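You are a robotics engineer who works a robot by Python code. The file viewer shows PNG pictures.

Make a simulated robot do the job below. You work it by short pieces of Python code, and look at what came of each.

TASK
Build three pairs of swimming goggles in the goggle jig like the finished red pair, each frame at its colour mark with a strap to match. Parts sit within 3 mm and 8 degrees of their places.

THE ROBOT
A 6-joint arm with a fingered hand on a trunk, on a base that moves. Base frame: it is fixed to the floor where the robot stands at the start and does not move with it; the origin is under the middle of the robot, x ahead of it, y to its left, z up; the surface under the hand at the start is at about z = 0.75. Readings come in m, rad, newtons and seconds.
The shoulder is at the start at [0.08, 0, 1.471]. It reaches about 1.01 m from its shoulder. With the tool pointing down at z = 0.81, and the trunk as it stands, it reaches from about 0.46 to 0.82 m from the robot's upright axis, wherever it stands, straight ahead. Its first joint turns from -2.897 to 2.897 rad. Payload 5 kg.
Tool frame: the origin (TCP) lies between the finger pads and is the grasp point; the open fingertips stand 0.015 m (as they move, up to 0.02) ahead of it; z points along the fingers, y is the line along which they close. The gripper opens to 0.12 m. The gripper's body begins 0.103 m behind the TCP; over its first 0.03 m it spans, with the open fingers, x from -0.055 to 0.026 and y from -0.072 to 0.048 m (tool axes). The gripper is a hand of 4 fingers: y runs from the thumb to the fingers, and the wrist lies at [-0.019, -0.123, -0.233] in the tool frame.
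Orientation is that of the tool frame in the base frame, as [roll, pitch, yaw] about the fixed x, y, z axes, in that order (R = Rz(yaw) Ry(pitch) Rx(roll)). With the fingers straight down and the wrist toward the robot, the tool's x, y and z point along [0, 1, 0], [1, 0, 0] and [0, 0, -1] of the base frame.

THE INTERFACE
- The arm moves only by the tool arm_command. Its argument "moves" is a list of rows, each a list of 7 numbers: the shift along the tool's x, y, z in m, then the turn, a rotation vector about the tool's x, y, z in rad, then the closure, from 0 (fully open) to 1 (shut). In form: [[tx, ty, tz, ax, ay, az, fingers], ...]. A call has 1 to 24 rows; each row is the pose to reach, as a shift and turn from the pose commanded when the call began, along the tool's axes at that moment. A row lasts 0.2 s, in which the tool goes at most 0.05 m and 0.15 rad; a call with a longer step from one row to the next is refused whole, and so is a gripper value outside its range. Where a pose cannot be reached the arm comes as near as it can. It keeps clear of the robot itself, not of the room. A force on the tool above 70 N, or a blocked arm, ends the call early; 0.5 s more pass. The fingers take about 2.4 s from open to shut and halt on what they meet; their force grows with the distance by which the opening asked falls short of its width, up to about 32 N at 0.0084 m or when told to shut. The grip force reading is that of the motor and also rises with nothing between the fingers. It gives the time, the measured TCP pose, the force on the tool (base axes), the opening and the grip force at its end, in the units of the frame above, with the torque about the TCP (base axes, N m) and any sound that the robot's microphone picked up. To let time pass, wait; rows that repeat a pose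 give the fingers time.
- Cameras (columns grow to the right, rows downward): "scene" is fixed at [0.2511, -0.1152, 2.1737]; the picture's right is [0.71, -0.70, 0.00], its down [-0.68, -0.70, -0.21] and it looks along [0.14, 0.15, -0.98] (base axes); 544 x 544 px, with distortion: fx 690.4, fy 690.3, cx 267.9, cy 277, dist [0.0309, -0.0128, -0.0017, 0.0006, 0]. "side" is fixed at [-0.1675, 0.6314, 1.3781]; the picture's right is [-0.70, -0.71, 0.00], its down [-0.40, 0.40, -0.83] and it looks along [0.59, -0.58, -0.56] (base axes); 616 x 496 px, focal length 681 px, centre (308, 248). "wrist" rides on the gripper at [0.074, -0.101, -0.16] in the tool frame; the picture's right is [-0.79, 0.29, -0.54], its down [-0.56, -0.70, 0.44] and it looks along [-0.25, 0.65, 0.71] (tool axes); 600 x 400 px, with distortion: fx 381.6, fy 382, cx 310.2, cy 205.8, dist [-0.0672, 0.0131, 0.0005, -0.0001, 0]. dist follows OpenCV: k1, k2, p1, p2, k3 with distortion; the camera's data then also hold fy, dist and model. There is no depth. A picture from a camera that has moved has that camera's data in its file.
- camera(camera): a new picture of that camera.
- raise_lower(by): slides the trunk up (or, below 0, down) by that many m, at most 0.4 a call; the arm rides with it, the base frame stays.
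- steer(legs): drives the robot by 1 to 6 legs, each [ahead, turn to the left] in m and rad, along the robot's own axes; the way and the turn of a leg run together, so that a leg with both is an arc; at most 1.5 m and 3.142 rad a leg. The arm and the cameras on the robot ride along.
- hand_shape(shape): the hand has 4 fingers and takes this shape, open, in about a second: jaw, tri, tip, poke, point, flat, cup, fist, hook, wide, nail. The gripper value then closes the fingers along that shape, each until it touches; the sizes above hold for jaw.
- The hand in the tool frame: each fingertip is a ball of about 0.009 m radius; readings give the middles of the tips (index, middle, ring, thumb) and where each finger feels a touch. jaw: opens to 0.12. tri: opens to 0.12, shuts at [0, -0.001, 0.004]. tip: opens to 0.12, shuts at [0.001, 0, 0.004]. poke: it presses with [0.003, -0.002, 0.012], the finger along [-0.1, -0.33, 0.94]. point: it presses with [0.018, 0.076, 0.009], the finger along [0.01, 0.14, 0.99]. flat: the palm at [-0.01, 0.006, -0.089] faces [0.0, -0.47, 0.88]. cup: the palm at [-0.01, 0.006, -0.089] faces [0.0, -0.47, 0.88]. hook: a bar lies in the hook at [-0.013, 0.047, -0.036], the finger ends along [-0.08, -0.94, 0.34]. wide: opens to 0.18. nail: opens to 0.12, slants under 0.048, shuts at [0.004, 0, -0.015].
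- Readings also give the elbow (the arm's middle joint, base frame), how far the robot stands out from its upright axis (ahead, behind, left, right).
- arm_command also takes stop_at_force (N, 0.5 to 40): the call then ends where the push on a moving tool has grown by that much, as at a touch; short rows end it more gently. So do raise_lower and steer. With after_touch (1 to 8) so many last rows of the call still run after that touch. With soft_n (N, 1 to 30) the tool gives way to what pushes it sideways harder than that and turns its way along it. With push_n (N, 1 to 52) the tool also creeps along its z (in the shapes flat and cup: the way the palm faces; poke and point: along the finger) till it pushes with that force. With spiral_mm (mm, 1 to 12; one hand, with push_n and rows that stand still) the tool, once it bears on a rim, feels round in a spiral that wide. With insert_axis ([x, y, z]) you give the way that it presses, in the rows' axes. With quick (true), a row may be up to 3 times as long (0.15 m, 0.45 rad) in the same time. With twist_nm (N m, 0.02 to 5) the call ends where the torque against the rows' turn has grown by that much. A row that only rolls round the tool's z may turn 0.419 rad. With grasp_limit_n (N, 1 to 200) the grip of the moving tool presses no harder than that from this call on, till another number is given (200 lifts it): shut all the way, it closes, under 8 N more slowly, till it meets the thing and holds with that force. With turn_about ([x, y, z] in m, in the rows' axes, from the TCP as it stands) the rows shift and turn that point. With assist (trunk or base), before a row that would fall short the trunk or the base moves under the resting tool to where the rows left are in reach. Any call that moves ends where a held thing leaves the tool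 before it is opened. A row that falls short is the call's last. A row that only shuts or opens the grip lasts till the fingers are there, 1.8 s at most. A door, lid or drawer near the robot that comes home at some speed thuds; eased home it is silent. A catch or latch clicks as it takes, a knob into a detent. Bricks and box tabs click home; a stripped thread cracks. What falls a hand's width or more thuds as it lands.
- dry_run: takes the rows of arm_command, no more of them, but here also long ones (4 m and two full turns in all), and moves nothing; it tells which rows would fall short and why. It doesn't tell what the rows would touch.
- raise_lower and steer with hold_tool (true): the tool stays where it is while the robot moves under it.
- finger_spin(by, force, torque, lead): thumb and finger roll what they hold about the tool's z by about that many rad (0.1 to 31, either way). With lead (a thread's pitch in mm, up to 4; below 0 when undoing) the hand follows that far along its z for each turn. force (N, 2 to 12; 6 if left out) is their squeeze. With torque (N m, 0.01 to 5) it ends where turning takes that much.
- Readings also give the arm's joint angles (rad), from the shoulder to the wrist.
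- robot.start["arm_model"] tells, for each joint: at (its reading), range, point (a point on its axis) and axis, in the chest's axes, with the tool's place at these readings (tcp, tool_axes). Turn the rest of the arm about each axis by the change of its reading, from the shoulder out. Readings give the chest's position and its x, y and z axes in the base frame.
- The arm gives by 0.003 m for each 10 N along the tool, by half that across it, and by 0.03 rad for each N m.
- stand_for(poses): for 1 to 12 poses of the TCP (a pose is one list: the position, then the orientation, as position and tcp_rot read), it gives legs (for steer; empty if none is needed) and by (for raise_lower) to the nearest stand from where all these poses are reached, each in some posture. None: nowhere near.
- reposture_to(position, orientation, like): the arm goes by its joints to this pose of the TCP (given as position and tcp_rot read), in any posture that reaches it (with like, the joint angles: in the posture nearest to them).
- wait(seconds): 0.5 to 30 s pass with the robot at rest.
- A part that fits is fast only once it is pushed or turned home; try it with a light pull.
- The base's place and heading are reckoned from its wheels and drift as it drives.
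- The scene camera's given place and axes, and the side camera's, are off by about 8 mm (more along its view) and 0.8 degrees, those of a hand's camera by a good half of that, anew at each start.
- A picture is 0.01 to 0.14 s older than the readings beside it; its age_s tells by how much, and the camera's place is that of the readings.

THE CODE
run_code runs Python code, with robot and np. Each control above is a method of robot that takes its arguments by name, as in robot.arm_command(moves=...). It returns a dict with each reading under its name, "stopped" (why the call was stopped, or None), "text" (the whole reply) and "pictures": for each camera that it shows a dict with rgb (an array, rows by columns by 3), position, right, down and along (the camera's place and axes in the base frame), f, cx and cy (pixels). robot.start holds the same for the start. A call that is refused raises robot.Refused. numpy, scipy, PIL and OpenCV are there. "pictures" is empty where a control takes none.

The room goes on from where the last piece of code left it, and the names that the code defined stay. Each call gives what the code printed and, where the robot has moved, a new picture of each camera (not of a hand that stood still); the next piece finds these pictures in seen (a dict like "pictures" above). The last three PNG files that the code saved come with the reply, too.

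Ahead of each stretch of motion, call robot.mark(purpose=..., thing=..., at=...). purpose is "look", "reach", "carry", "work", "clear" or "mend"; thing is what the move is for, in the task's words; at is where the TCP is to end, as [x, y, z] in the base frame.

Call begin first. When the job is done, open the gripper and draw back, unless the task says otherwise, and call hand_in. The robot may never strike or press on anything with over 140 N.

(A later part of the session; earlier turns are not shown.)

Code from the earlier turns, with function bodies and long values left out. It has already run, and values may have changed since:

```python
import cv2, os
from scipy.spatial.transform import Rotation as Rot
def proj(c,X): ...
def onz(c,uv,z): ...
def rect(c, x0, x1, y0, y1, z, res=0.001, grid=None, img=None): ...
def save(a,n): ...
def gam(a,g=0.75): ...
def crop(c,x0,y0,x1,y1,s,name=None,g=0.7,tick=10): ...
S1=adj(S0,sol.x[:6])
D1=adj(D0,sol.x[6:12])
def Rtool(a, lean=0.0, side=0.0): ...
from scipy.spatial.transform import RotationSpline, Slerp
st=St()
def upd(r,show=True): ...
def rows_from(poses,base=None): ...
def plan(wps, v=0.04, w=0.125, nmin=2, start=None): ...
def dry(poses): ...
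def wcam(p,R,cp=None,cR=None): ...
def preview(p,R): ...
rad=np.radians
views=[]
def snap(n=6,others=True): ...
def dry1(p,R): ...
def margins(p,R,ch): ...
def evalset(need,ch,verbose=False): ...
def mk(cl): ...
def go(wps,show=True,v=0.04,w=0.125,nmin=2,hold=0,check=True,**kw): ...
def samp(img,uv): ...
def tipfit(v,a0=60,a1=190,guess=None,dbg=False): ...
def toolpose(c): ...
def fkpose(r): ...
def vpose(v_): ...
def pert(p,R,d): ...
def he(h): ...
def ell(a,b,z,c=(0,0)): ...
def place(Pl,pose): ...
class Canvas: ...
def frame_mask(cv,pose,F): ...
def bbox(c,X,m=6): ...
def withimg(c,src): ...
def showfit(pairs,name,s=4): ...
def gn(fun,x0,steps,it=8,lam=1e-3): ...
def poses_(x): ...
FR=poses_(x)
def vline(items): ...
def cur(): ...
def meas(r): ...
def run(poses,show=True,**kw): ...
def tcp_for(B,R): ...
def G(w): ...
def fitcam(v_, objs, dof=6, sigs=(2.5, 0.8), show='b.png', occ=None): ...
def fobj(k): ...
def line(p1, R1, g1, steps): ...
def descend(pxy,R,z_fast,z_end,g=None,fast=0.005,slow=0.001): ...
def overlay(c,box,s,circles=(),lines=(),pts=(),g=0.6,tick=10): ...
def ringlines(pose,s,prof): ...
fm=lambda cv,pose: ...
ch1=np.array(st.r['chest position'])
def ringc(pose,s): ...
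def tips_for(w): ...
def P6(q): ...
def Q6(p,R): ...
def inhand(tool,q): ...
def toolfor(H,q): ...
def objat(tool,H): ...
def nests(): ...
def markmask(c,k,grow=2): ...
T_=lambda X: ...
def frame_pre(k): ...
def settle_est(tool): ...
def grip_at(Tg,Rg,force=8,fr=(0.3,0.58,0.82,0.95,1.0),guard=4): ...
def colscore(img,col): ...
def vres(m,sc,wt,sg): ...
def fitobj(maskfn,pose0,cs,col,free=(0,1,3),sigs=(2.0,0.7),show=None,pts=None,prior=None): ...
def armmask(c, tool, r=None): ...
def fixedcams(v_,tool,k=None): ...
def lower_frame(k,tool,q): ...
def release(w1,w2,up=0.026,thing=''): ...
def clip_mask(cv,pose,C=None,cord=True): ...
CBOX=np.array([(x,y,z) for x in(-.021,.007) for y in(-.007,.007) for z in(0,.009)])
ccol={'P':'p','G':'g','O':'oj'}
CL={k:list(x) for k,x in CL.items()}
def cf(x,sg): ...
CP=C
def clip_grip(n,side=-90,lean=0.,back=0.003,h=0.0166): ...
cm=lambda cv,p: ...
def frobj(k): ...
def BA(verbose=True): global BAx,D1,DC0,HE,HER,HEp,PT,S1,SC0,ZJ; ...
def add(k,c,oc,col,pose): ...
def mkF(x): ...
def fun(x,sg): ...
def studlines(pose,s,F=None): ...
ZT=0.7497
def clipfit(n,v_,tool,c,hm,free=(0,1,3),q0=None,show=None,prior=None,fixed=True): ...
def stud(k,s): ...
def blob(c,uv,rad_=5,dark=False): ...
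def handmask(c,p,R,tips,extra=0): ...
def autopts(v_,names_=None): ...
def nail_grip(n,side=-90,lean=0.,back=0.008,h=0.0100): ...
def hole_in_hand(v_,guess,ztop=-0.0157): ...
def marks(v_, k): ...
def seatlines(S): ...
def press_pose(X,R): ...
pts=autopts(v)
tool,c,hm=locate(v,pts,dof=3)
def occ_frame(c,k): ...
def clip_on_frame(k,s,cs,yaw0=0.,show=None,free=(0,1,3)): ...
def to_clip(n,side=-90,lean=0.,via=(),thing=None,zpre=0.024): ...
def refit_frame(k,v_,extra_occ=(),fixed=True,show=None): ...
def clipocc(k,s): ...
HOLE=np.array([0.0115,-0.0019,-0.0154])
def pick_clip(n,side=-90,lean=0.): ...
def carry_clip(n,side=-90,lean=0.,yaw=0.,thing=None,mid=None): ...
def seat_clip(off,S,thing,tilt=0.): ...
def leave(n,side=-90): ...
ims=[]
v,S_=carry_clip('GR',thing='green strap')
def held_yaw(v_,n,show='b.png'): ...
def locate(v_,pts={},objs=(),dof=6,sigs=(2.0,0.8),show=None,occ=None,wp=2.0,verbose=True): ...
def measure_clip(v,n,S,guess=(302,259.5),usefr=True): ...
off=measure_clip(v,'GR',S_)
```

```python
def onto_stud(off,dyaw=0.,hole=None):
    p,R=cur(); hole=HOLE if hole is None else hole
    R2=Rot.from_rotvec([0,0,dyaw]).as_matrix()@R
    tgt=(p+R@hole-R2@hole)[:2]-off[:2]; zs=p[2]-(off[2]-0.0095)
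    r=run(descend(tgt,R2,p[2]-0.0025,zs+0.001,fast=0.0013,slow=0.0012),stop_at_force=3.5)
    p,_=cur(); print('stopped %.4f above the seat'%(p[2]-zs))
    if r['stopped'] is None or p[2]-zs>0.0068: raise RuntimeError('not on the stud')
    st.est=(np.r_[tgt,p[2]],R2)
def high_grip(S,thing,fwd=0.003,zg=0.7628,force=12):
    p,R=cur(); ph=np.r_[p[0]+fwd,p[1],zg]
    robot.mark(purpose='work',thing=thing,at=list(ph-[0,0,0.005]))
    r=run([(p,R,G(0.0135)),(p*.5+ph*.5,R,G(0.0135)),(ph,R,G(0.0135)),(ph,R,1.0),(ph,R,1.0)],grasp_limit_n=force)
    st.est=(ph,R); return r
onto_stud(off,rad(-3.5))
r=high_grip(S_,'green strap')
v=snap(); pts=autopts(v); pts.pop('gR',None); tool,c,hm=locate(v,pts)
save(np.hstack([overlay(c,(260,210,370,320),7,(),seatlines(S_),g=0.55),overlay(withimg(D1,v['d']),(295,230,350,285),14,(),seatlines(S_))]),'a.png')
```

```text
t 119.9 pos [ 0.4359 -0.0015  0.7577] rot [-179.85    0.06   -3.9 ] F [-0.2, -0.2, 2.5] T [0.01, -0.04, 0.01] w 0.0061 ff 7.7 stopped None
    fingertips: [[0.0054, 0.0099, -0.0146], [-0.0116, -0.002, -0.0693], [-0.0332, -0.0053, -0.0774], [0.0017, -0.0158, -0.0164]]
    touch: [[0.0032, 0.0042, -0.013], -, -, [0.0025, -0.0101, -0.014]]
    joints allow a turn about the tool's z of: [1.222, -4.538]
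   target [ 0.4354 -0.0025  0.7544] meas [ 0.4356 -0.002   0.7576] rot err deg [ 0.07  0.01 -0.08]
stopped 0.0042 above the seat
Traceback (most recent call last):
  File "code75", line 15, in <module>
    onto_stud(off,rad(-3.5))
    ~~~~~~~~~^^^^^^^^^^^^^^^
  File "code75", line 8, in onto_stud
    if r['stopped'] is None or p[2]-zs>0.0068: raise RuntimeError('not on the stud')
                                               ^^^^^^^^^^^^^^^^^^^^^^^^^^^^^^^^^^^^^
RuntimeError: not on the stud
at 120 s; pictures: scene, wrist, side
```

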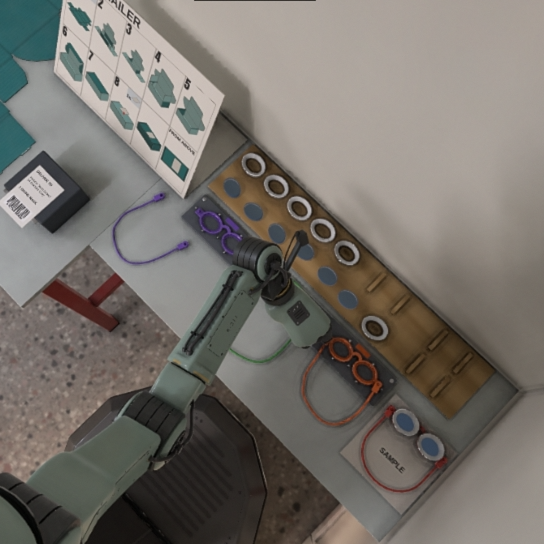

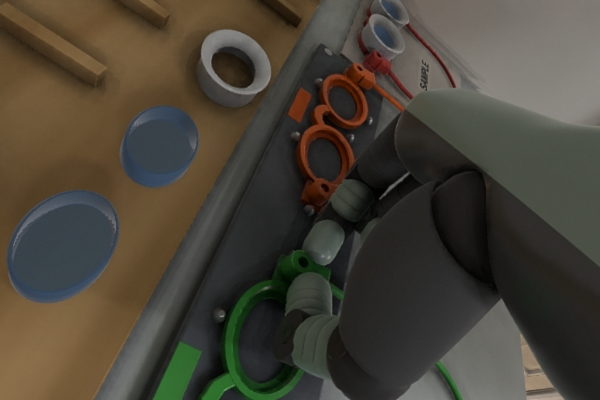

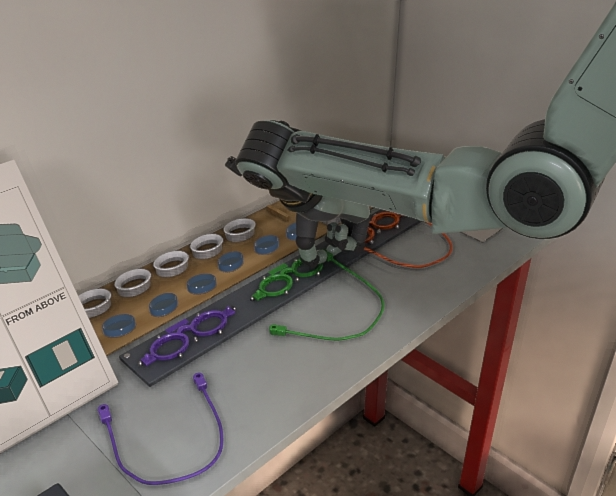

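```python
import inspect
v=snap()
save(gam(v['w']['rgbf']) if False else crop(v['w'],0,0,600,400,2,None,0.6,50),'a.png')
save(crop(v['d'],150,150,616,496,2,None,0.6,50),'b.png')
save(crop(v['w'],220,190,370,330,6,None,0.55,10),'c.png')
print(st.r['text'])
```

```text
t: 119.9
position: [0.4359, -0.0015, 0.7577]
tcp_rot: [-3.139, 0.001, -0.068]
contact_force: [-0.2, -0.2, 2.5]
torque: [0.01, -0.04, 0.01]
gripper_width: 0.0061
finger_force: 7.7
shape: nail
fingertips: [[0.0054, 0.0099, -0.0146], [-0.0116, -0.002, -0.0693], [-0.0332, -0.0053, -0.0774], [0.0017, -0.0158, -0.0164]]
touch: [[0.0032, 0.0042, -0.013], -, -, [0.0025, -0.0101, -0.014]]
joint angles: [-0.26, 0.23, 0.0, 1.285, -0.611, -1.724, 1.871]
elbow: [0.0985, 0.0337, 1.0478]
joints allow a turn about the tool's z of: [1.222, -4.538]
trunk travel left (down, up): [-0.715, 0.125]
robot x, y, heading: [-0.104, 0.0012, 0.003]
stands out: [0.642, 0.296, 0.338, 0.338]
chest position: [-0.1059, 0.0005, 1.436]
chest axes: [[1.0, 0.0012, 0.0002], [-0.0012, 1.0, -0.0001], [-0.0002, 0.0001, 1.0]]
at 120 s; pictures: a.png, b.png, c.png
```

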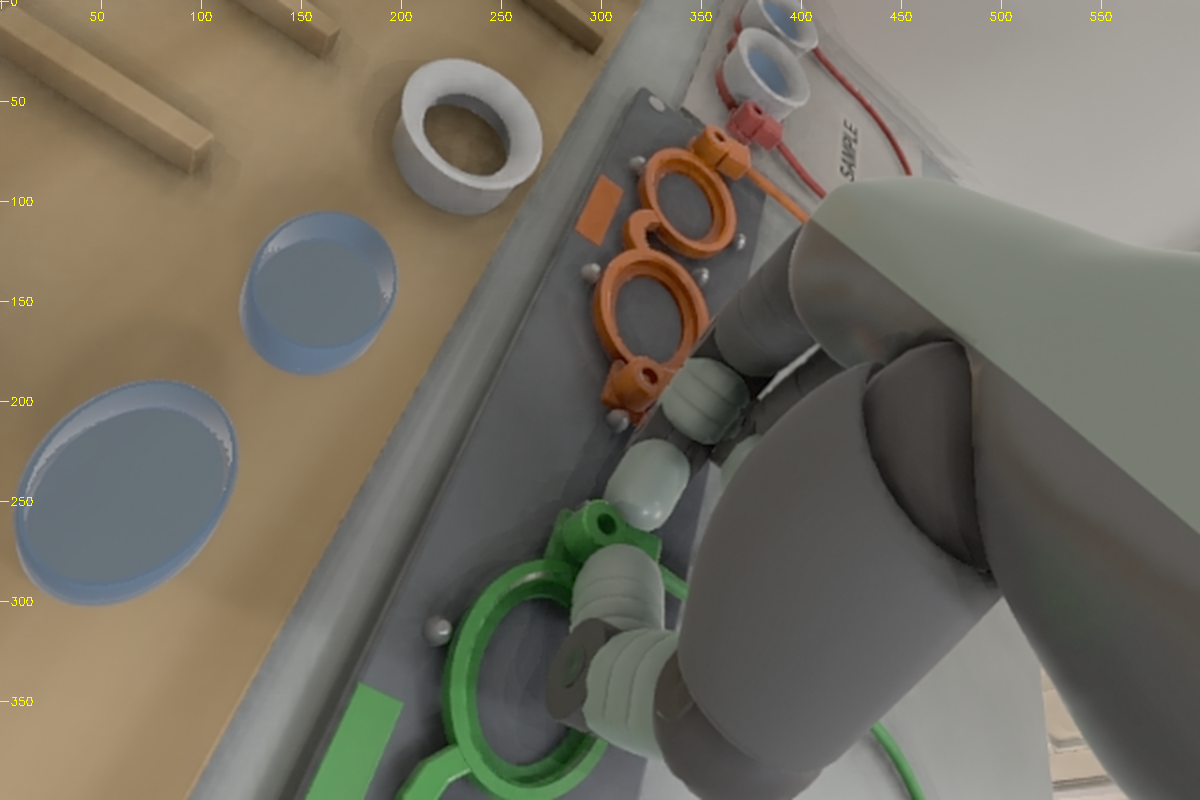

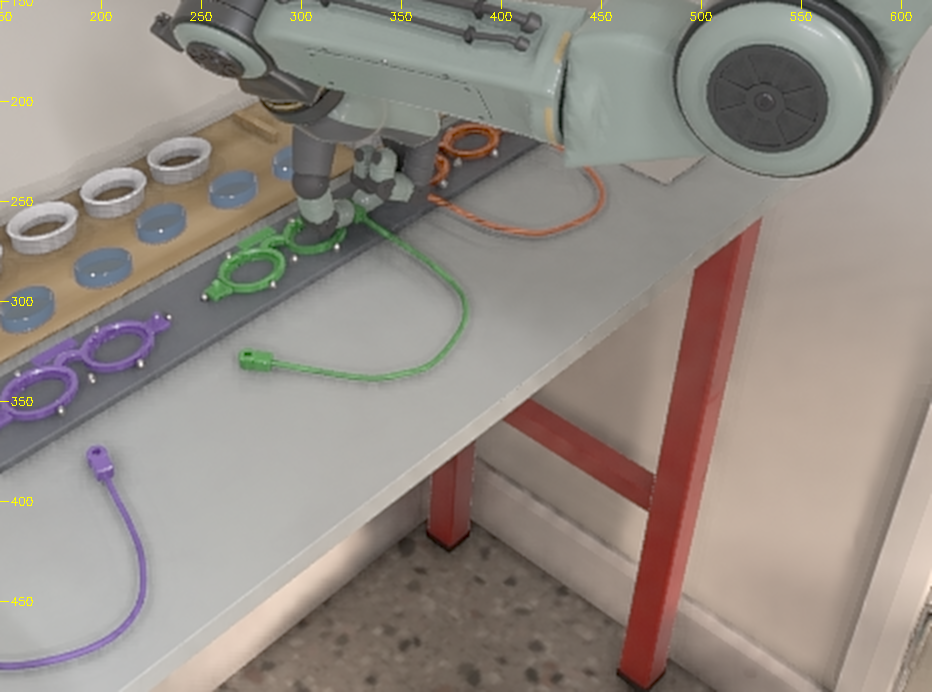

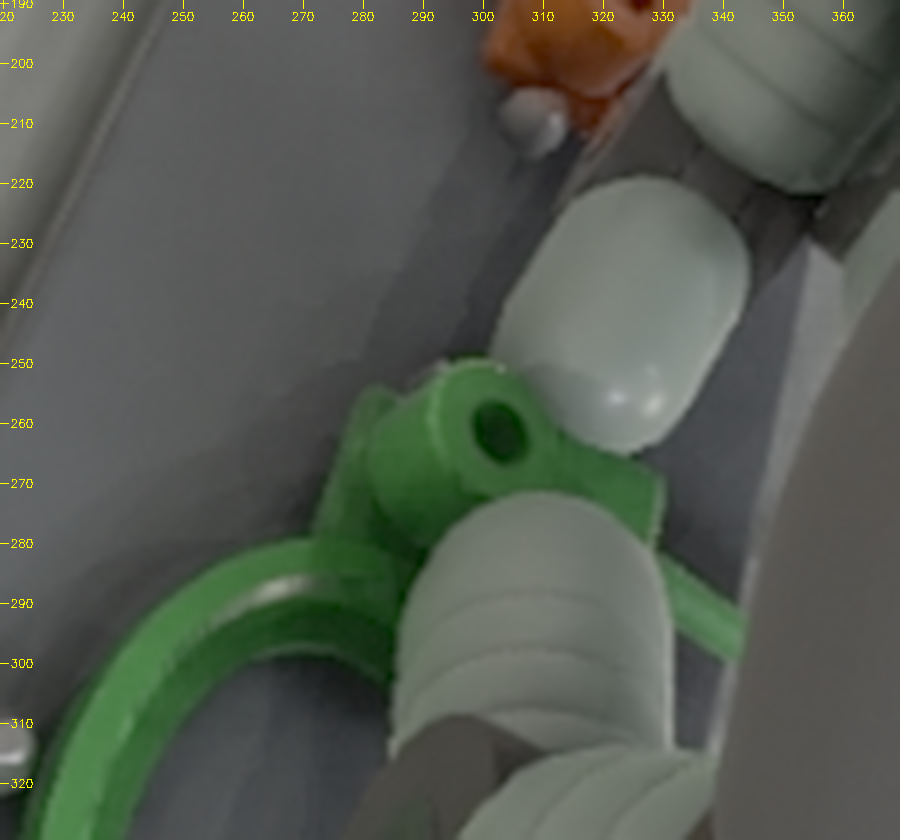

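```python
R_=st.est[1]
print(np.degrees(np.arctan2(R_[1,1],R_[0,1])))
```

```text
-93.97347581158016
at 120 s; pictures: none, as the robot has not moved
```

```python
st.est=(np.array([0.4354,-0.0025,0.7548]),R_)
r=high_grip(S_,'green strap')
v=snap()
save(crop(v['w'],220,190,370,330,6,None,0.55,10),'c.png')
print(r['text'])
```

```text
t 123.2 pos [ 0.4391 -0.0015  0.7631] rot [-179.85    0.17   -3.9 ] F [0.2, 0.3, 0.4] T [-0.03, 0.0, -0.02] w 0.0059 ff 5.2 stopped None
    mean force: [-0.13, 0.69, 0.03]
    fingertips: [[0.0053, 0.0118, -0.0149], [-0.0111, -0.0045, -0.0649], [-0.0334, -0.0081, -0.074], [0.0029, -0.0152, -0.0167]]
    touch: [[-0.0001, 0.004, -0.0077], -, -, [0.0023, -0.0076, -0.0084]]
    joints allow a turn about the tool's z of: [1.222, -4.538]
   target [ 0.4384 -0.0025  0.7628] meas [ 0.4387 -0.0024  0.7635] rot err deg [-0.01  0.05  0.01]
t: 123.2
position: [0.4391, -0.0015, 0.7631]
tcp_rot: [-3.139, 0.003, -0.068]
contact_force: [0.2, 0.3, 0.4]
mean force: [-0.13, 0.69, 0.03]
torque: [-0.03, 0.0, -0.02]
gripper_width: 0.0059
finger_force: 5.2
shape: nail
fingertips: [[0.0053, 0.0118, -0.0149], [-0.0111, -0.0045, -0.0649], [-0.0334, -0.0081, -0.074], [0.0029, -0.0152, -0.0167]]
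touch: [[-0.0001, 0.004, -0.0077], -, -, [0.0023, -0.0076, -0.0084]]
joint angles: [-0.26, 0.236, 0.0, 1.299, -0.613, -1.738, 1.859]
elbow: [0.1013, 0.0348, 1.0456]
joints allow a turn about the tool's z of: [1.222, -4.538]
trunk travel left (down, up): [-0.715, 0.125]
robot x, y, heading: [-0.104, 0.0012, 0.003]
stands out: [0.645, 0.296, 0.338, 0.338]
chest position: [-0.1055, 0.0006, 1.4359]
chest axes: [[1.0, 0.0012, -0.0001], [-0.0012, 1.0, -0.0001], [0.0001, 0.0001, 1.0]]
at 123 s; pictures: scene, wrist, side, c.png
```

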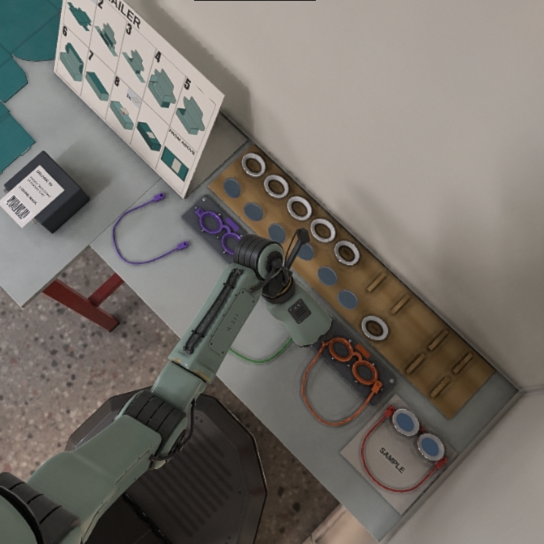

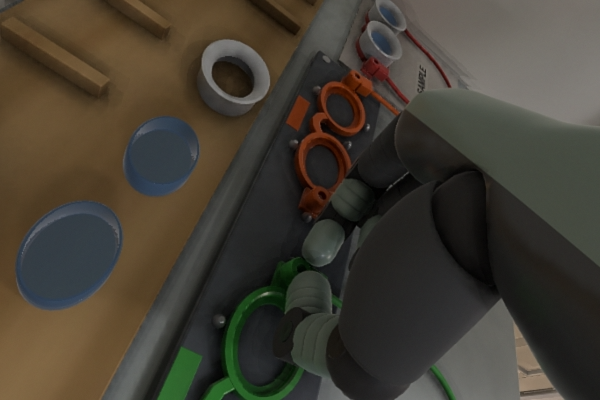

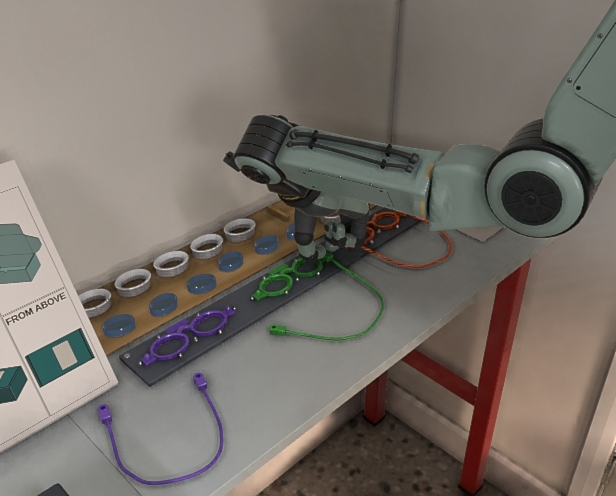

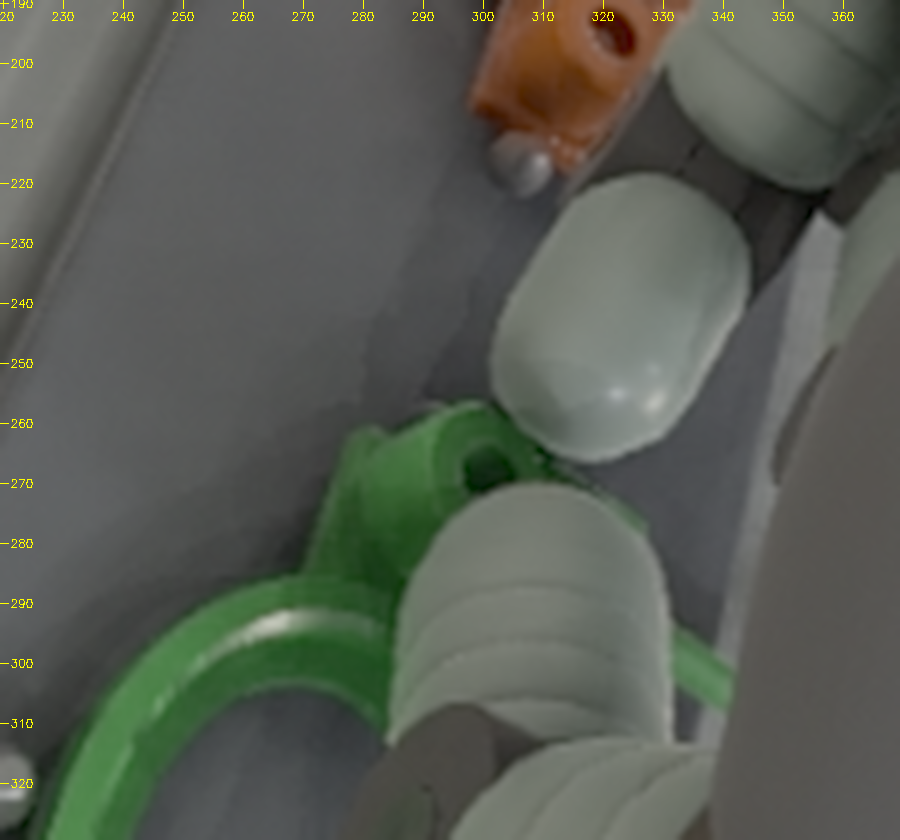

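```python
p,R=cur()
r=run([(p,R,1.0)]*9,push_n=15)
v=snap()
save(crop(v['w'],220,190,370,330,6,None,0.55,10),'c.png')
print(r['text'][:700])
```

```text
t 125.2 pos [ 0.4395 -0.0023  0.7594] rot [-179.85   -0.29   -4.01] F [-2.1, 0.9, 13.1] T [0.04, 0.02, 0.06] w 0.0081 ff 11.7 stopped None
    mean force: [-1.94, 1.73, 11.94]
    fingertips: [[0.0053, 0.0118, -0.0149], [-0.0111, -0.0032, -0.0685], [-0.0327, -0.0064, -0.0769], [0.0026, -0.015, -0.0185]]
    touch: [[0.0002, 0.0038, -0.0078], -, -, [0.0015, -0.0079, -0.0104]]
    joints allow a turn about the tool's z of: [1.222, -4.538]
    heard: snap
   target [ 0.4384 -0.0025  0.7628] meas [ 0.4388 -0.0023  0.7595] rot err deg [-0.01 -0.33  0.03]
t: 125.2
position: [0.4395, -0.0023, 0.7594]
tcp_rot: [-3.139, -0.005, -0.07]
contact_force: [-2.1, 0.9, 13.1]
mean force: [-1.94, 1.73, 11.94]
torque: [0.04, 0.02, 0.06]
gripper_width: 0.0081
finger_force: 11.7
shape: nail
fingertips: [[0.0053, 0.0118, -0.0149], [-0.0111, -0.0032, -0.0685], [-0.0327, -0.0064, -0.0769], [0.0026, -0.015, -0.0185]]
touch: [[0.0002, 0.0038, -0.0078], -, -, [0.0015, -0.0079, -0.0104]]
joint angles: [-0.26, 0.239, 0.0, 1.278, -0.613, -1.721, 1.871]
elbow: [0.1055, 0.0326, 1.0513]
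joints allow a turn about the tool's z of: [1.222, -4.538]
trunk travel left (down, up): [-0.715, 0.125]
robot x, y, heading: [-0.104, 0.0012, 0.003]
stands out: [0.645, 0.296, 0.338, 0.
at 125 s; pictures: scene, wrist, side, c.png
```

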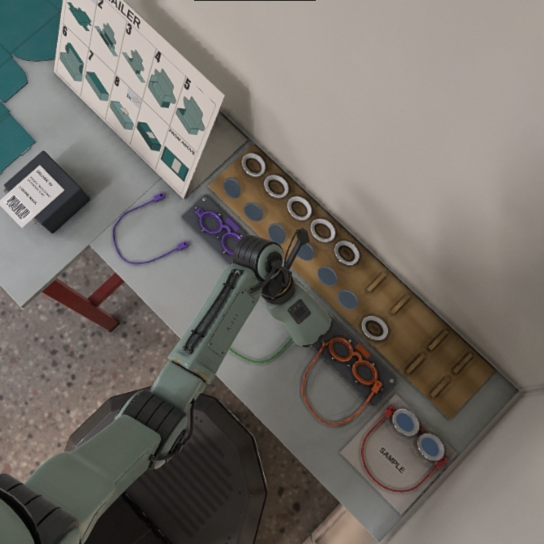

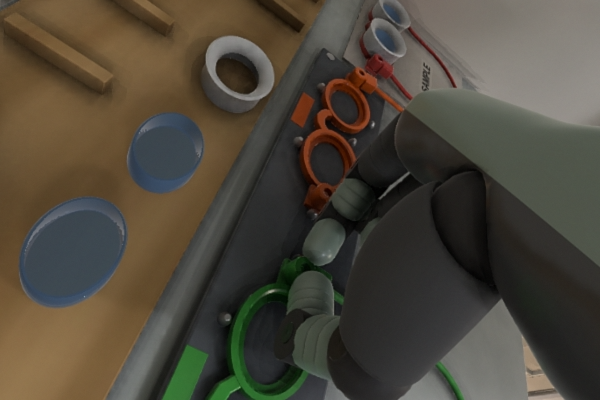

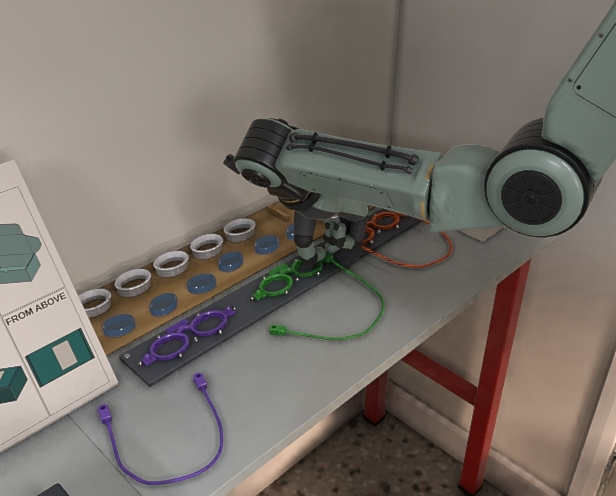

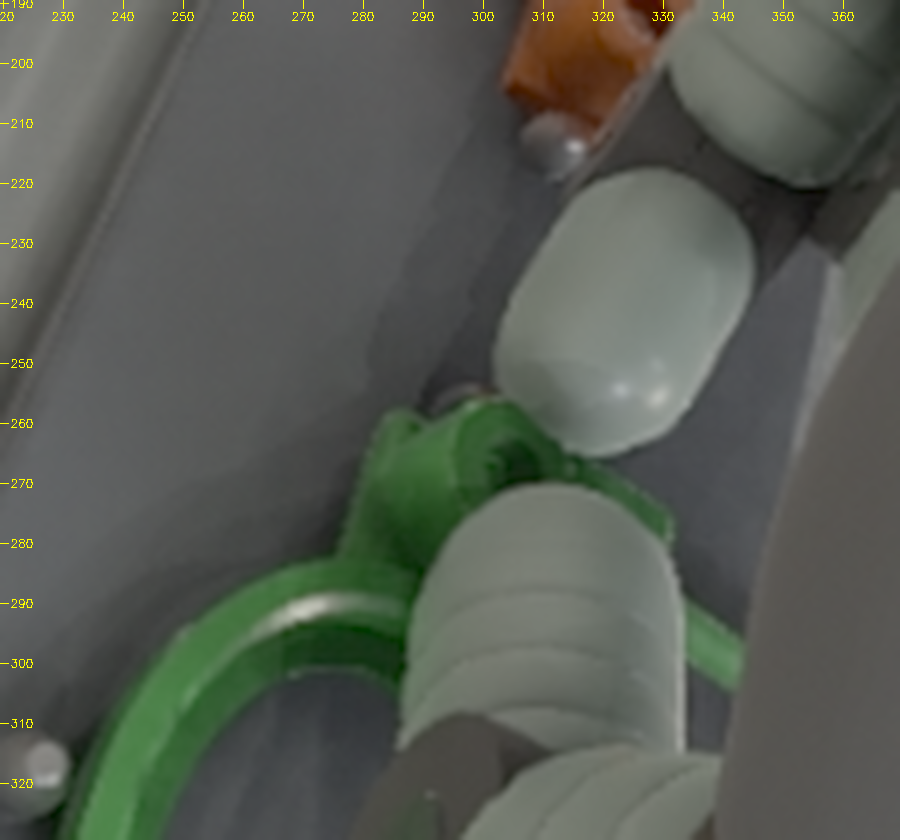

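```python
cD=withimg(D1,v['d'])
save(crop(cD,255,310,315,350,14,None,0.6,10),'a.png')
save(rect(cD,0.33,0.43,0.06,0.18,ZT+0.005,0.0002,0.01,img=gam(cD['rgbf']) if False else None),'b.png')
print(CP, CBOX)
```

```text
{'r': np.float64(0.006014703448570342), 'h': 0.0095, 'bw': np.float64(0.005728443795521272), 'b0': 0.004, 'b1': np.float64(0.01675587634744922), 'bh': np.float64(0.008696652818886628), 'cr': 0.0017, 'cz': np.float64(0.0036540587841390067)} [[-0.021 -0.007  0.   ]
 [-0.021 -0.007  0.009]
 [-0.021  0.007  0.   ]
 [-0.021  0.007  0.009]
 [ 0.007 -0.007  0.   ]
 [ 0.007 -0.007  0.009]
 [ 0.007  0.007  0.   ]
 [ 0.007  0.007  0.009]]
at 125 s; pictures: a.png, b.png
```

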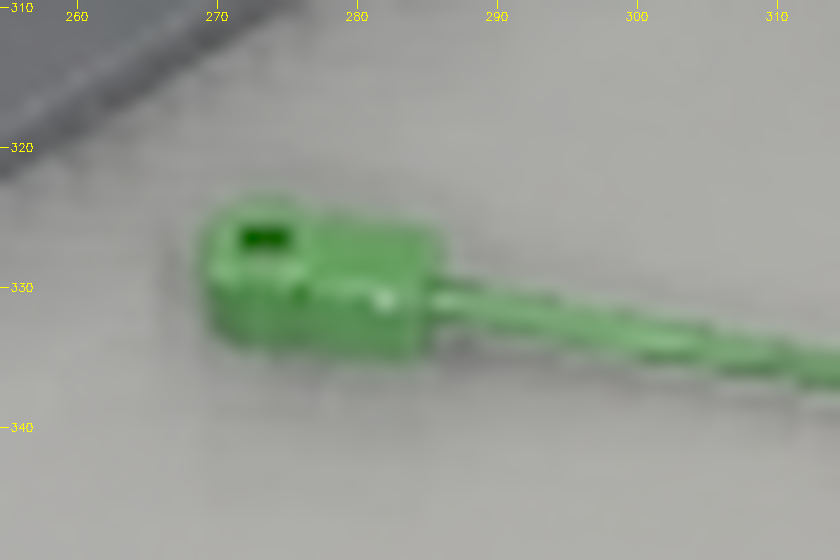

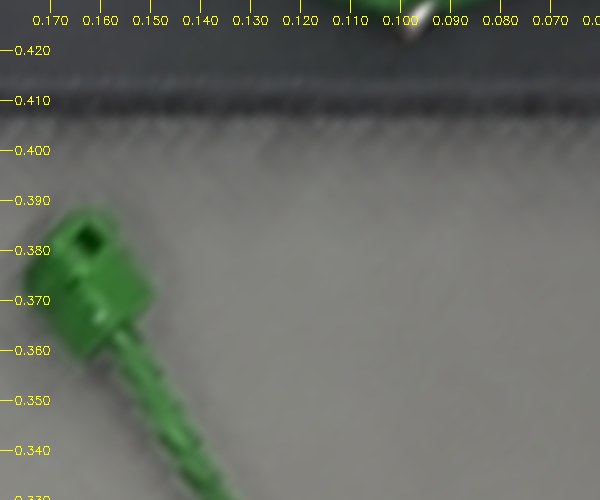

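```python
X=onz(cD,np.array([[273.4,326.4]]),ZT+.0095)[0]; print(X)
q=fitobj(cm,np.r_[X[:2],ZT,rad(33)],[(cD,None)],ccol['G'],pts=np.r_[CBOX,[[-.04,0,0]]],show='b.png',prior=[.005,.005,.005,.3,1,1]); print(q[:2],np.degrees(q[3]))
CL['GL']=list(q[:4])
Tg,Rg=nail_grip('GL',-90); print(Tg,margins(Tg,Rg,ch1))
S=stud('g',1); Rp=Rtool(rad(-90)); Tp=S+[0,0,0.0095]-Rp@HOLE; print(Tp,margins(Tp,Rp,ch1))
```

```text
[0.3783 0.1654 0.7592]
[0.3777 0.1653] 33.50893011663352
[0.3683 0.1587 0.7442] (np.float64(2.5984259173848668e-08), array([-0.6803,  0.0551,  0.    ,  1.4691, -0.6425, -1.5911,  1.675 ]))
[0.4357 0.1329 0.7533] (np.float64(6.618011686840234e-15), array([-0.5254,  0.3577,  0.    ,  1.0846, -0.5599, -1.7693,  2.0758]))
at 125 s; pictures: b.png
```

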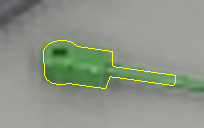

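```python
p,R=cur(); st.est=(np.array([0.4388,-0.0023,0.7595-0.007]),R_); p,R=cur()
Tg,Rg=nail_grip('GL',-90)
sl=Slerp([0,1],Rot.from_matrix([R,Rg]))
via=[(p+[0,0,0.009],R,G(0.014)),(p+[0,0,0.021],R,G(0.018)),(np.r_[0.6*p[:2]+0.4*Tg[:2],0.785],sl(0.4).as_matrix(),G(0.024))]
v=to_clip('GL',-90,via=via,thing='green strap')
print(clip_on_frame('g',-1,[(withimg(D1,v['d']),armmask(withimg(D1,v['d']),v['tool']))],show='a.png'))
```

```text
t 127.5 pos [0.3699 0.1584 0.7675] rot [179.97  -0.06  33.69] F [-0.2, 0.8, 0.0] T [0.0, 0.0, -0.02] w 0.0238 ff 0.0 stopped None
    fingertips: [[0.0036, 0.021, -0.0148], [-0.0114, -0.0036, -0.0562], [-0.0331, -0.0076, -0.0647], [0.0028, -0.0216, -0.0177]]
    joints allow a turn about the tool's z of: [0.873, -3.84]
   target [0.3683 0.1587 0.7682] meas [0.3693 0.1579 0.7679] rot err deg [ 0.03 -0.12  0.19]
{'pTR': (91.24, 144.59), 'pBR': (134.31, 237.7), 'pR': (199.12, 169.79), 'gL': (247.09, 159.25), 'gTL': (282.89, 117.19), 'gTR': (342.21, 109.13), 'gBL': (318.96, 179.27), 'gN': (340.86, 155.26)}
locate d [0.0005 0.0004 0.0013] tool [0.3694 0.1583 0.7695] pt res [[0.1, 0.7], [-0.7, 0.3], [-0.5, 0.4], [-0.2, -0.3], [0.4, -0.5], [1.1, -0.6], [0.3, -1.5], [0.6, -0.5]]
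clip [0.3783 0.1653] 35.357837051854105 moved [0.0005 0.0001]
[ 0.4462 -0.0012  0.7592  0.      0.      0.    ]
at 127 s; pictures: scene, wrist, side, b.png, a.png
```

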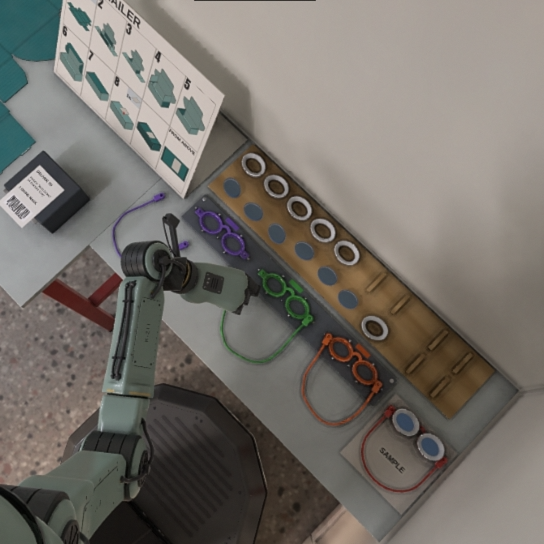

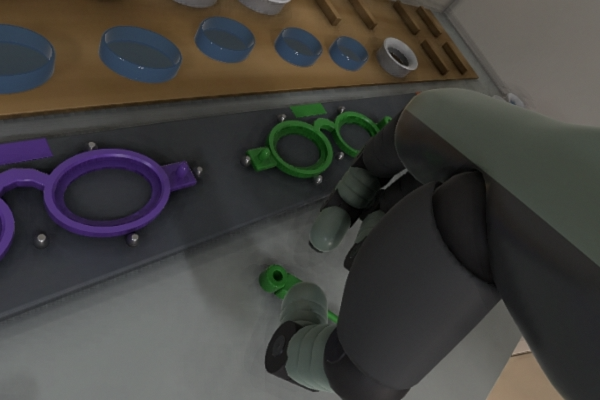

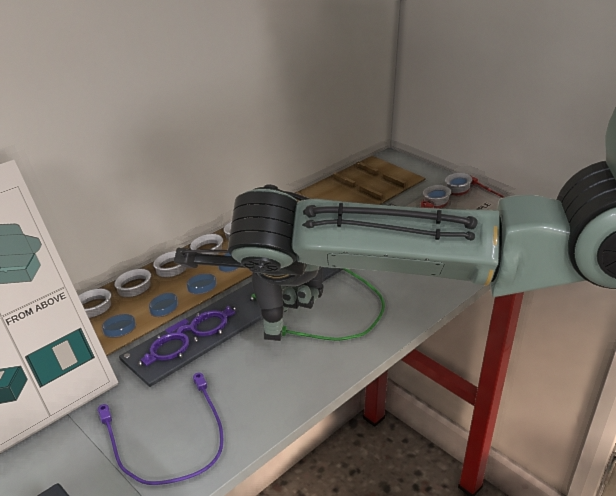

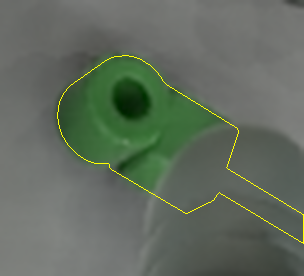

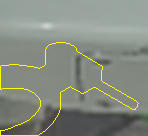

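```python
cS=withimg(S1,v['s'])
for k,s in [('g',-1),('o',1),('o',-1)]:
    q=clip_on_frame(k,s,[(cS,None)],free=(3,)); print(k,s,np.degrees(q[3]))
save(rect(cS,0.30,0.50,-0.42,0.16,0.764,0.0005,0.02,img=np.clip(255*(v['s']['rgbf']/255)**0.6,0,255).astype(np.uint8)),'a.png')
```

```text
g -1 -3.0318899957388123
o 1 13.96804110815229
o -1 9.322848886963266
at 127 s; pictures: a.png
```

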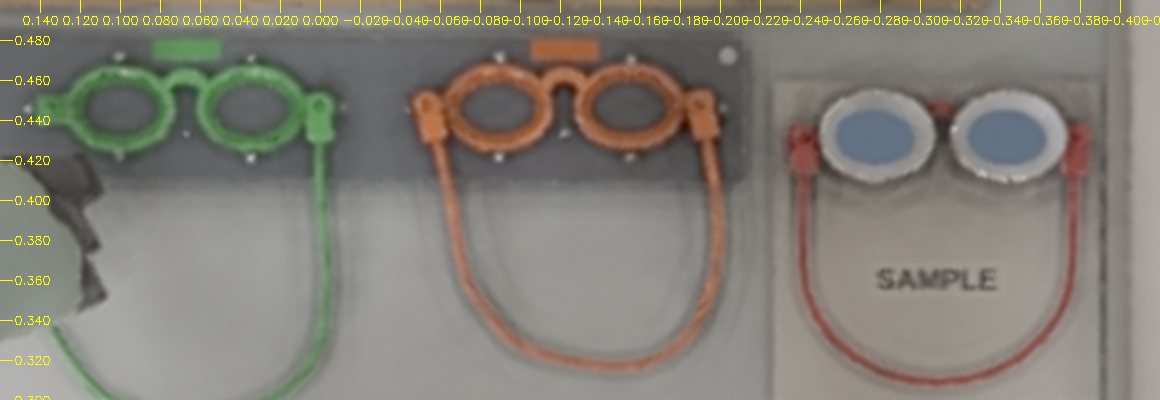

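```python
pick_clip('GL',-90)
v,S_=carry_clip('GL',-90,thing='green strap')
off=measure_clip(v,'GL',S_)
hy=held_yaw(v,'GL')
```

```text
t 130.2 pos [0.3686 0.1573 0.7434] rot [-179.97   -0.11   35.12] F [0.4, 0.6, 0.3] T [-0.01, -0.02, 0.03] w 0.0239 ff 0.2 stopped stopped in row 11: the force on the tool changed by as much as was asked; the commanded pose now lies on the row's line, as far along as the tool got
    fingertips: [[0.0036, 0.021, -0.0148], [-0.0114, -0.0036, -0.0562], [-0.0331, -0.0076, -0.0647], [0.0028, -0.0216, -0.0177]]
    touch: [[0.0096, 0.0161, -0.0066], -, -, -]
    joints allow a turn about the tool's z of: [1.571, -4.363]
    stopped in row 11: the force on the tool changed by as much as was asked; the commanded pose now lies on the row's line, as far along as the tool got
   target [0.3691 0.1584 0.7412] meas [0.3686 0.1579 0.7436] rot err deg [ 0.11 -0.15 -0.2 ]
t 132.3 pos [0.3692 0.1577 0.7431] rot [179.91  -0.23  35.12] F [-1.0, -0.1, 3.4] T [-0.03, -0.04, 0.02] w 0.0083 ff 8.1 stopped None
    mean force: [-0.5, -0.34, 3.16]
    fingertips: [[0.0048, 0.0119, -0.0148], [-0.0115, -0.0048, -0.0675], [-0.0327, -0.0069, -0.0766], [0.0026, -0.0147, -0.0166]]
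    touch: [[0.0038, 0.0073, -0.0113], -, -, [0.0037, -0.0078, -0.0157]]
    joints allow a turn about the tool's z of: [1.571, -4.363]
   target [0.3691 0.1584 0.7436] meas [0.3689 0.1579 0.7436] rot err deg [ 0.09 -0.25 -0.15]
t 134.4 pos [0.4347 0.1327 0.7674] rot [-179.97    0.06   -0.34] F [-0.4, 0.2, -0.4] T [-0.02, 0.01, 0.0] w 0.0077 ff 8.4 stopped None
    fingertips: [[0.0048, 0.0119, -0.0148], [-0.0107, -0.0034, -0.069], [-0.0336, -0.0051, -0.0766], [0.0026, -0.0147, -0.0166]]
    touch: [[0.0038, 0.0056, -0.0136], -, -, [0.0028, -0.0073, -0.0157]]
    joints allow a turn about the tool's z of: [1.047, -4.712]
   target [0.4357 0.133  0.7668] meas [0.4348 0.133  0.7671] rot err deg [0.02 0.04 0.02]
locate d [ 0.0012 -0.0005  0.0009 -0.003   0.     -0.0013] tool [0.4362 0.1326 0.7678] pt res [[-0.1, 0.2], [0.2, 2.0], [0.9, -0.8], [0.7, 0.5], [0.1, -0.8]]
['pR', 'gTL', 'oL', 'oTL', 'oBL'] [300.131  257.5479] [ 0.0129 -0.0013 -0.0154] offset [ 0.0019 -0.0011  0.0239]
held clip yaw 2.317221806739021
at 134 s; pictures: scene, wrist, side, a.png, b.png
```

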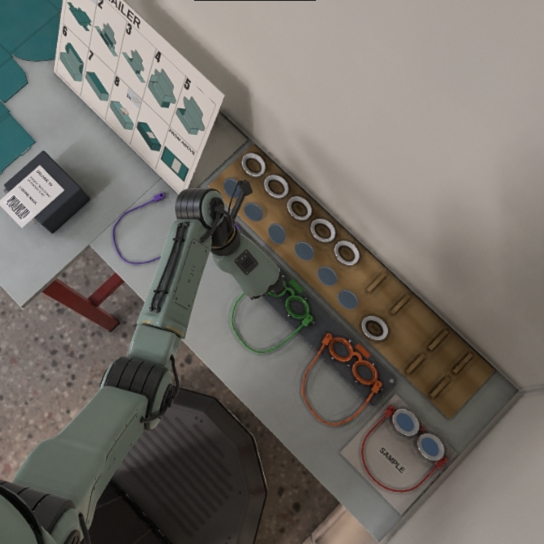

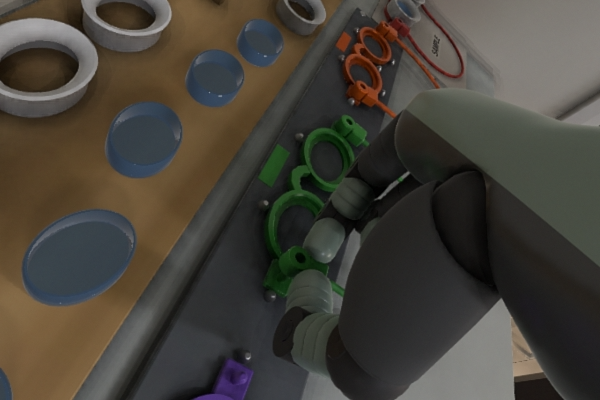

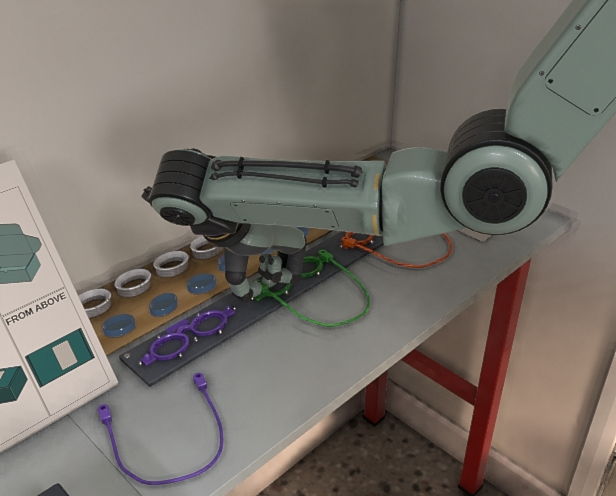

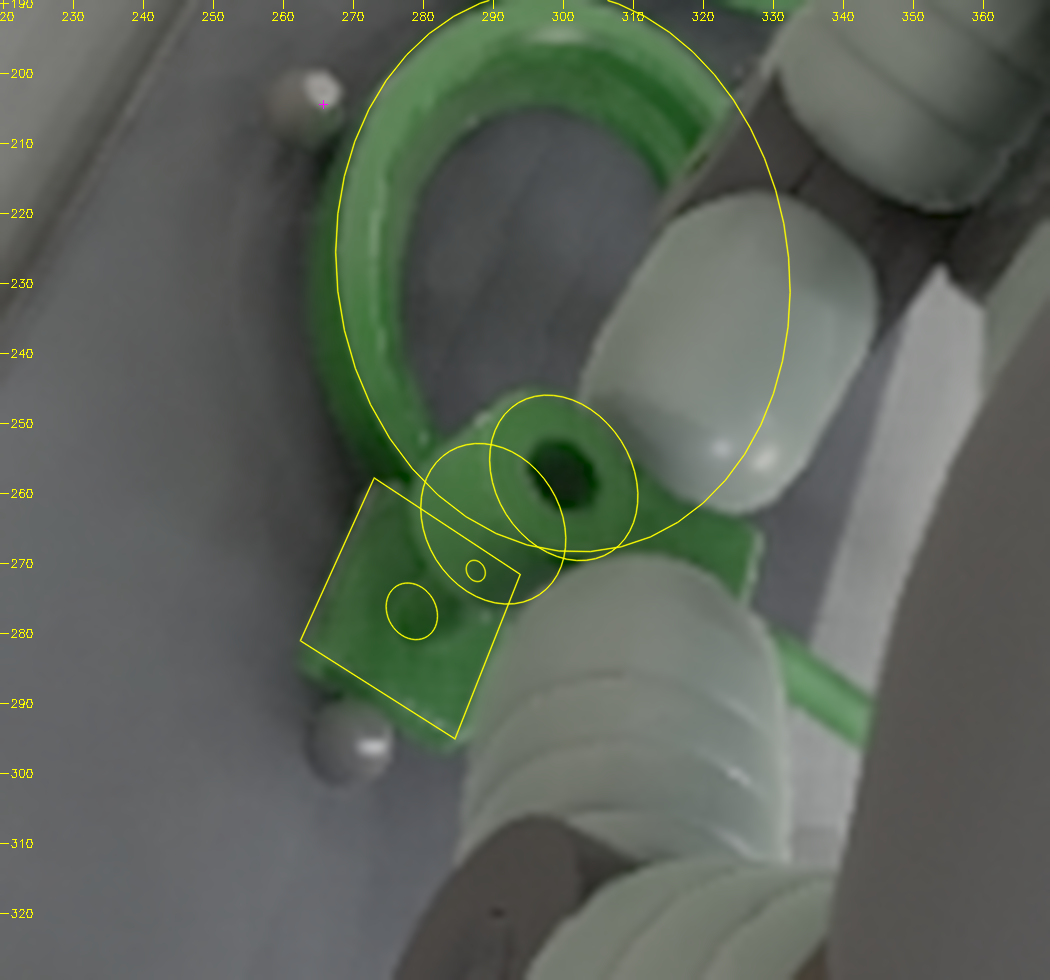

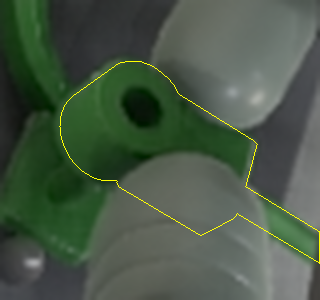

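```python
def onto_stud(off,dyaw=0.,hole=None):
    p,R=cur(); hole=HOLE if hole is None else hole
    R2=Rot.from_rotvec([0,0,dyaw]).as_matrix()@R
    tgt=(p+R@hole-R2@hole)[:2]-off[:2]; zs=p[2]-(off[2]-0.0095)
    r=run(descend(tgt,R2,p[2]-0.0025,zs+0.0022,fast=0.0013,slow=0.0012),stop_at_force=3.0)
    p,_=cur(); print('ended %.4f above the seat'%(p[2]-zs))
    st.est=(np.r_[tgt,zs+0.0022 if r['stopped'] is None else p[2]-0.001],R2)
    if p[2]-zs>0.0068: raise RuntimeError('not on the stud')
onto_stud(off,rad(-1.0))
v=snap(); save(crop(v['w'],220,190,370,330,6,None,0.55,10),'c.png')
```

```text
t 137.0 pos [0.433  0.1335 0.7584] rot [179.91   0.    -1.2 ] F [0.4, 0.1, 0.6] T [-0.02, 0.0, -0.03] w 0.0078 ff 7.8 stopped stopped in row 11: the force on the tool changed by as much as was asked; the commanded pose now lies on the row's line, as far along as the tool got
    fingertips: [[0.0054, 0.0115, -0.015], [-0.0107, -0.0034, -0.069], [-0.0336, -0.0051, -0.0766], [0.0026, -0.0147, -0.0166]]
    touch: [[0.0043, 0.0053, -0.0131], -, -, [0.0034, -0.0071, -0.0155]]
    joints allow a turn about the tool's z of: [1.047, -4.887]
    stopped in row 11: the force on the tool changed by as much as was asked; the commanded pose now lies on the row's line, as far along as the tool got
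   target [0.4343 0.1338 0.7556] meas [0.4324 0.1342 0.7584] rot err deg [-0.06 -0.07  0.15]
ended 0.0050 above the seat
at 137 s; pictures: scene, wrist, side, c.png
```

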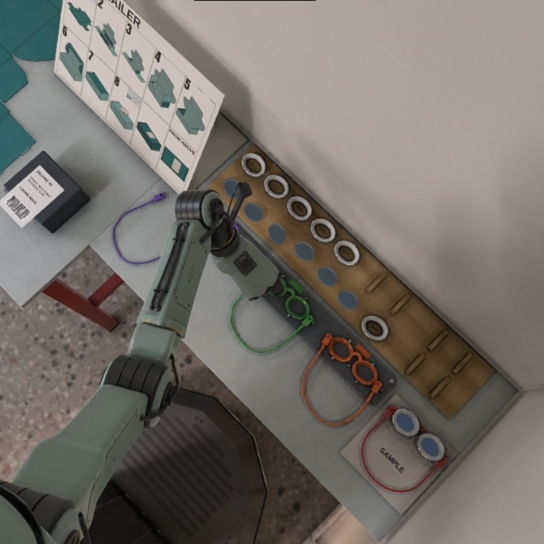

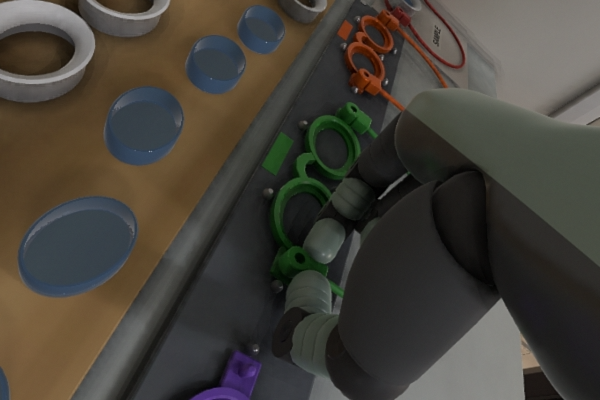

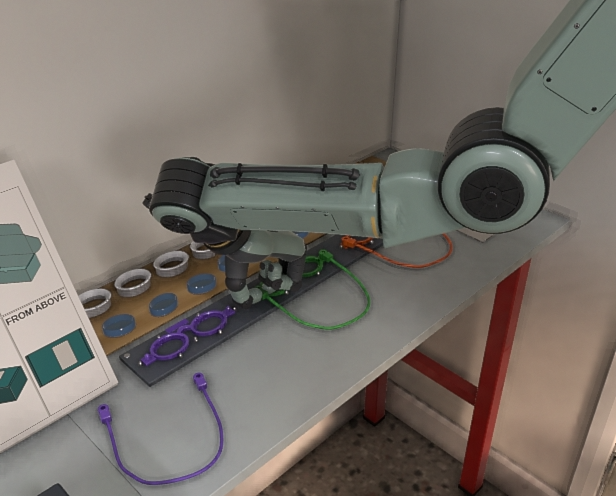

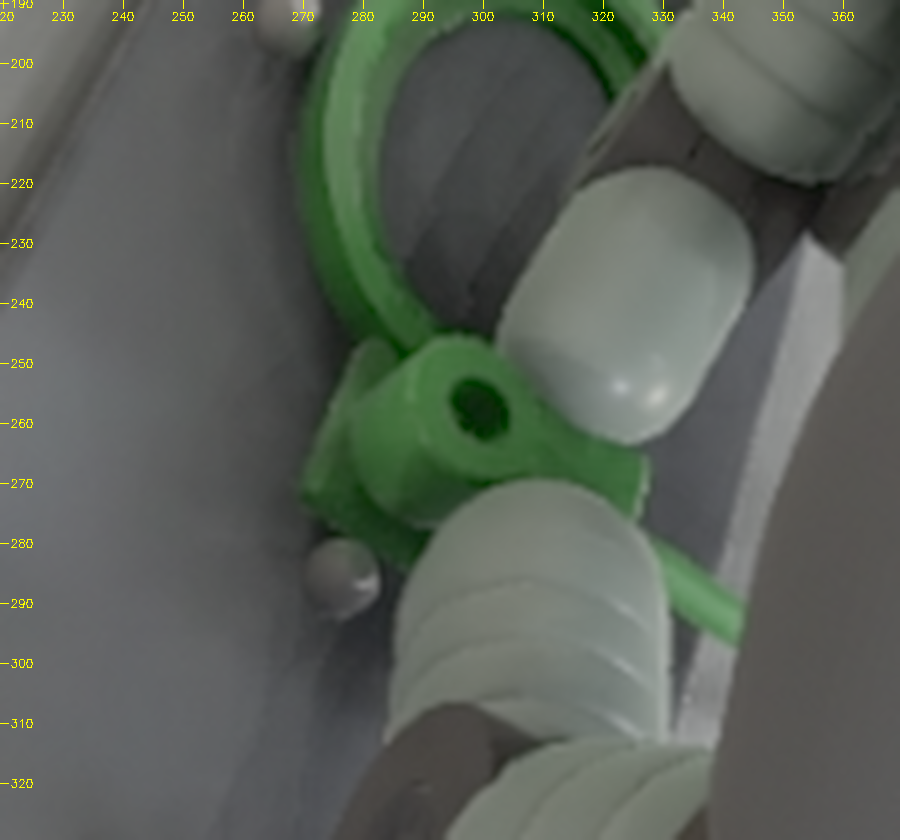

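```python
r=high_grip(S_,'green strap',fwd=0.0042,zg=0.7626)
print(r['text'].split('touch:')[1].split('\n')[0])
if not 0.003<r['gripper_width']<0.010: raise RuntimeError('grip')
p,R=cur(); R_=R; pxy=p[:2].copy()
r=run([(p,R,1.0)]*9,push_n=15)
v=snap(); save(crop(v['w'],220,190,370,330,6,None,0.55,10),'c.png')
```

```text
t 140.1 pos [0.4381 0.1345 0.7633] rot [179.91   0.    -1.2 ] F [0.3, 0.9, 0.1] T [0.02, 0.0, -0.02] w 0.0062 ff 12.2 stopped None
    mean force: [0.16, 1.15, 0.37]
    fingertips: [[0.0054, 0.0122, -0.0158], [-0.0111, -0.0041, -0.0663], [-0.0328, -0.007, -0.074], [0.003, -0.014, -0.017]]
    touch: [[0.0, 0.0053, -0.0081], -, -, [-0.0001, -0.007, -0.0076]]
    joints allow a turn about the tool's z of: [1.047, -4.887]
   target [0.4385 0.1338 0.7626] meas [0.4371 0.1346 0.7633] rot err deg [-0.09 -0.06  0.15]
 [[0.0, 0.0053, -0.0081], -, -, [-0.0001, -0.007, -0.0076]]
t 142.0 pos [0.4378 0.1354 0.7588] rot [179.97  -0.34  -1.2 ] F [-1.6, 1.5, 14.7] T [0.02, -0.07, 0.06] w 0.0094 ff 12.4 stopped None
    mean force: [-0.98, 1.41, 11.05]
    fingertips: [[0.0045, 0.0122, -0.0159], [-0.0109, -0.0009, -0.0701], [-0.034, -0.0054, -0.077], [0.002, -0.0125, -0.0182]]
    touch: [[0.0019, 0.0061, -0.0116], -, -, [0.0022, -0.0066, -0.0107]]
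    joints allow a turn about the tool's z of: [1.047, -4.538]
   target [0.4385 0.1338 0.7626] meas [0.4373 0.1353 0.759 ] rot err deg [ 0.03 -0.45  0.21]
at 142 s; pictures: scene, wrist, side, c.png
```

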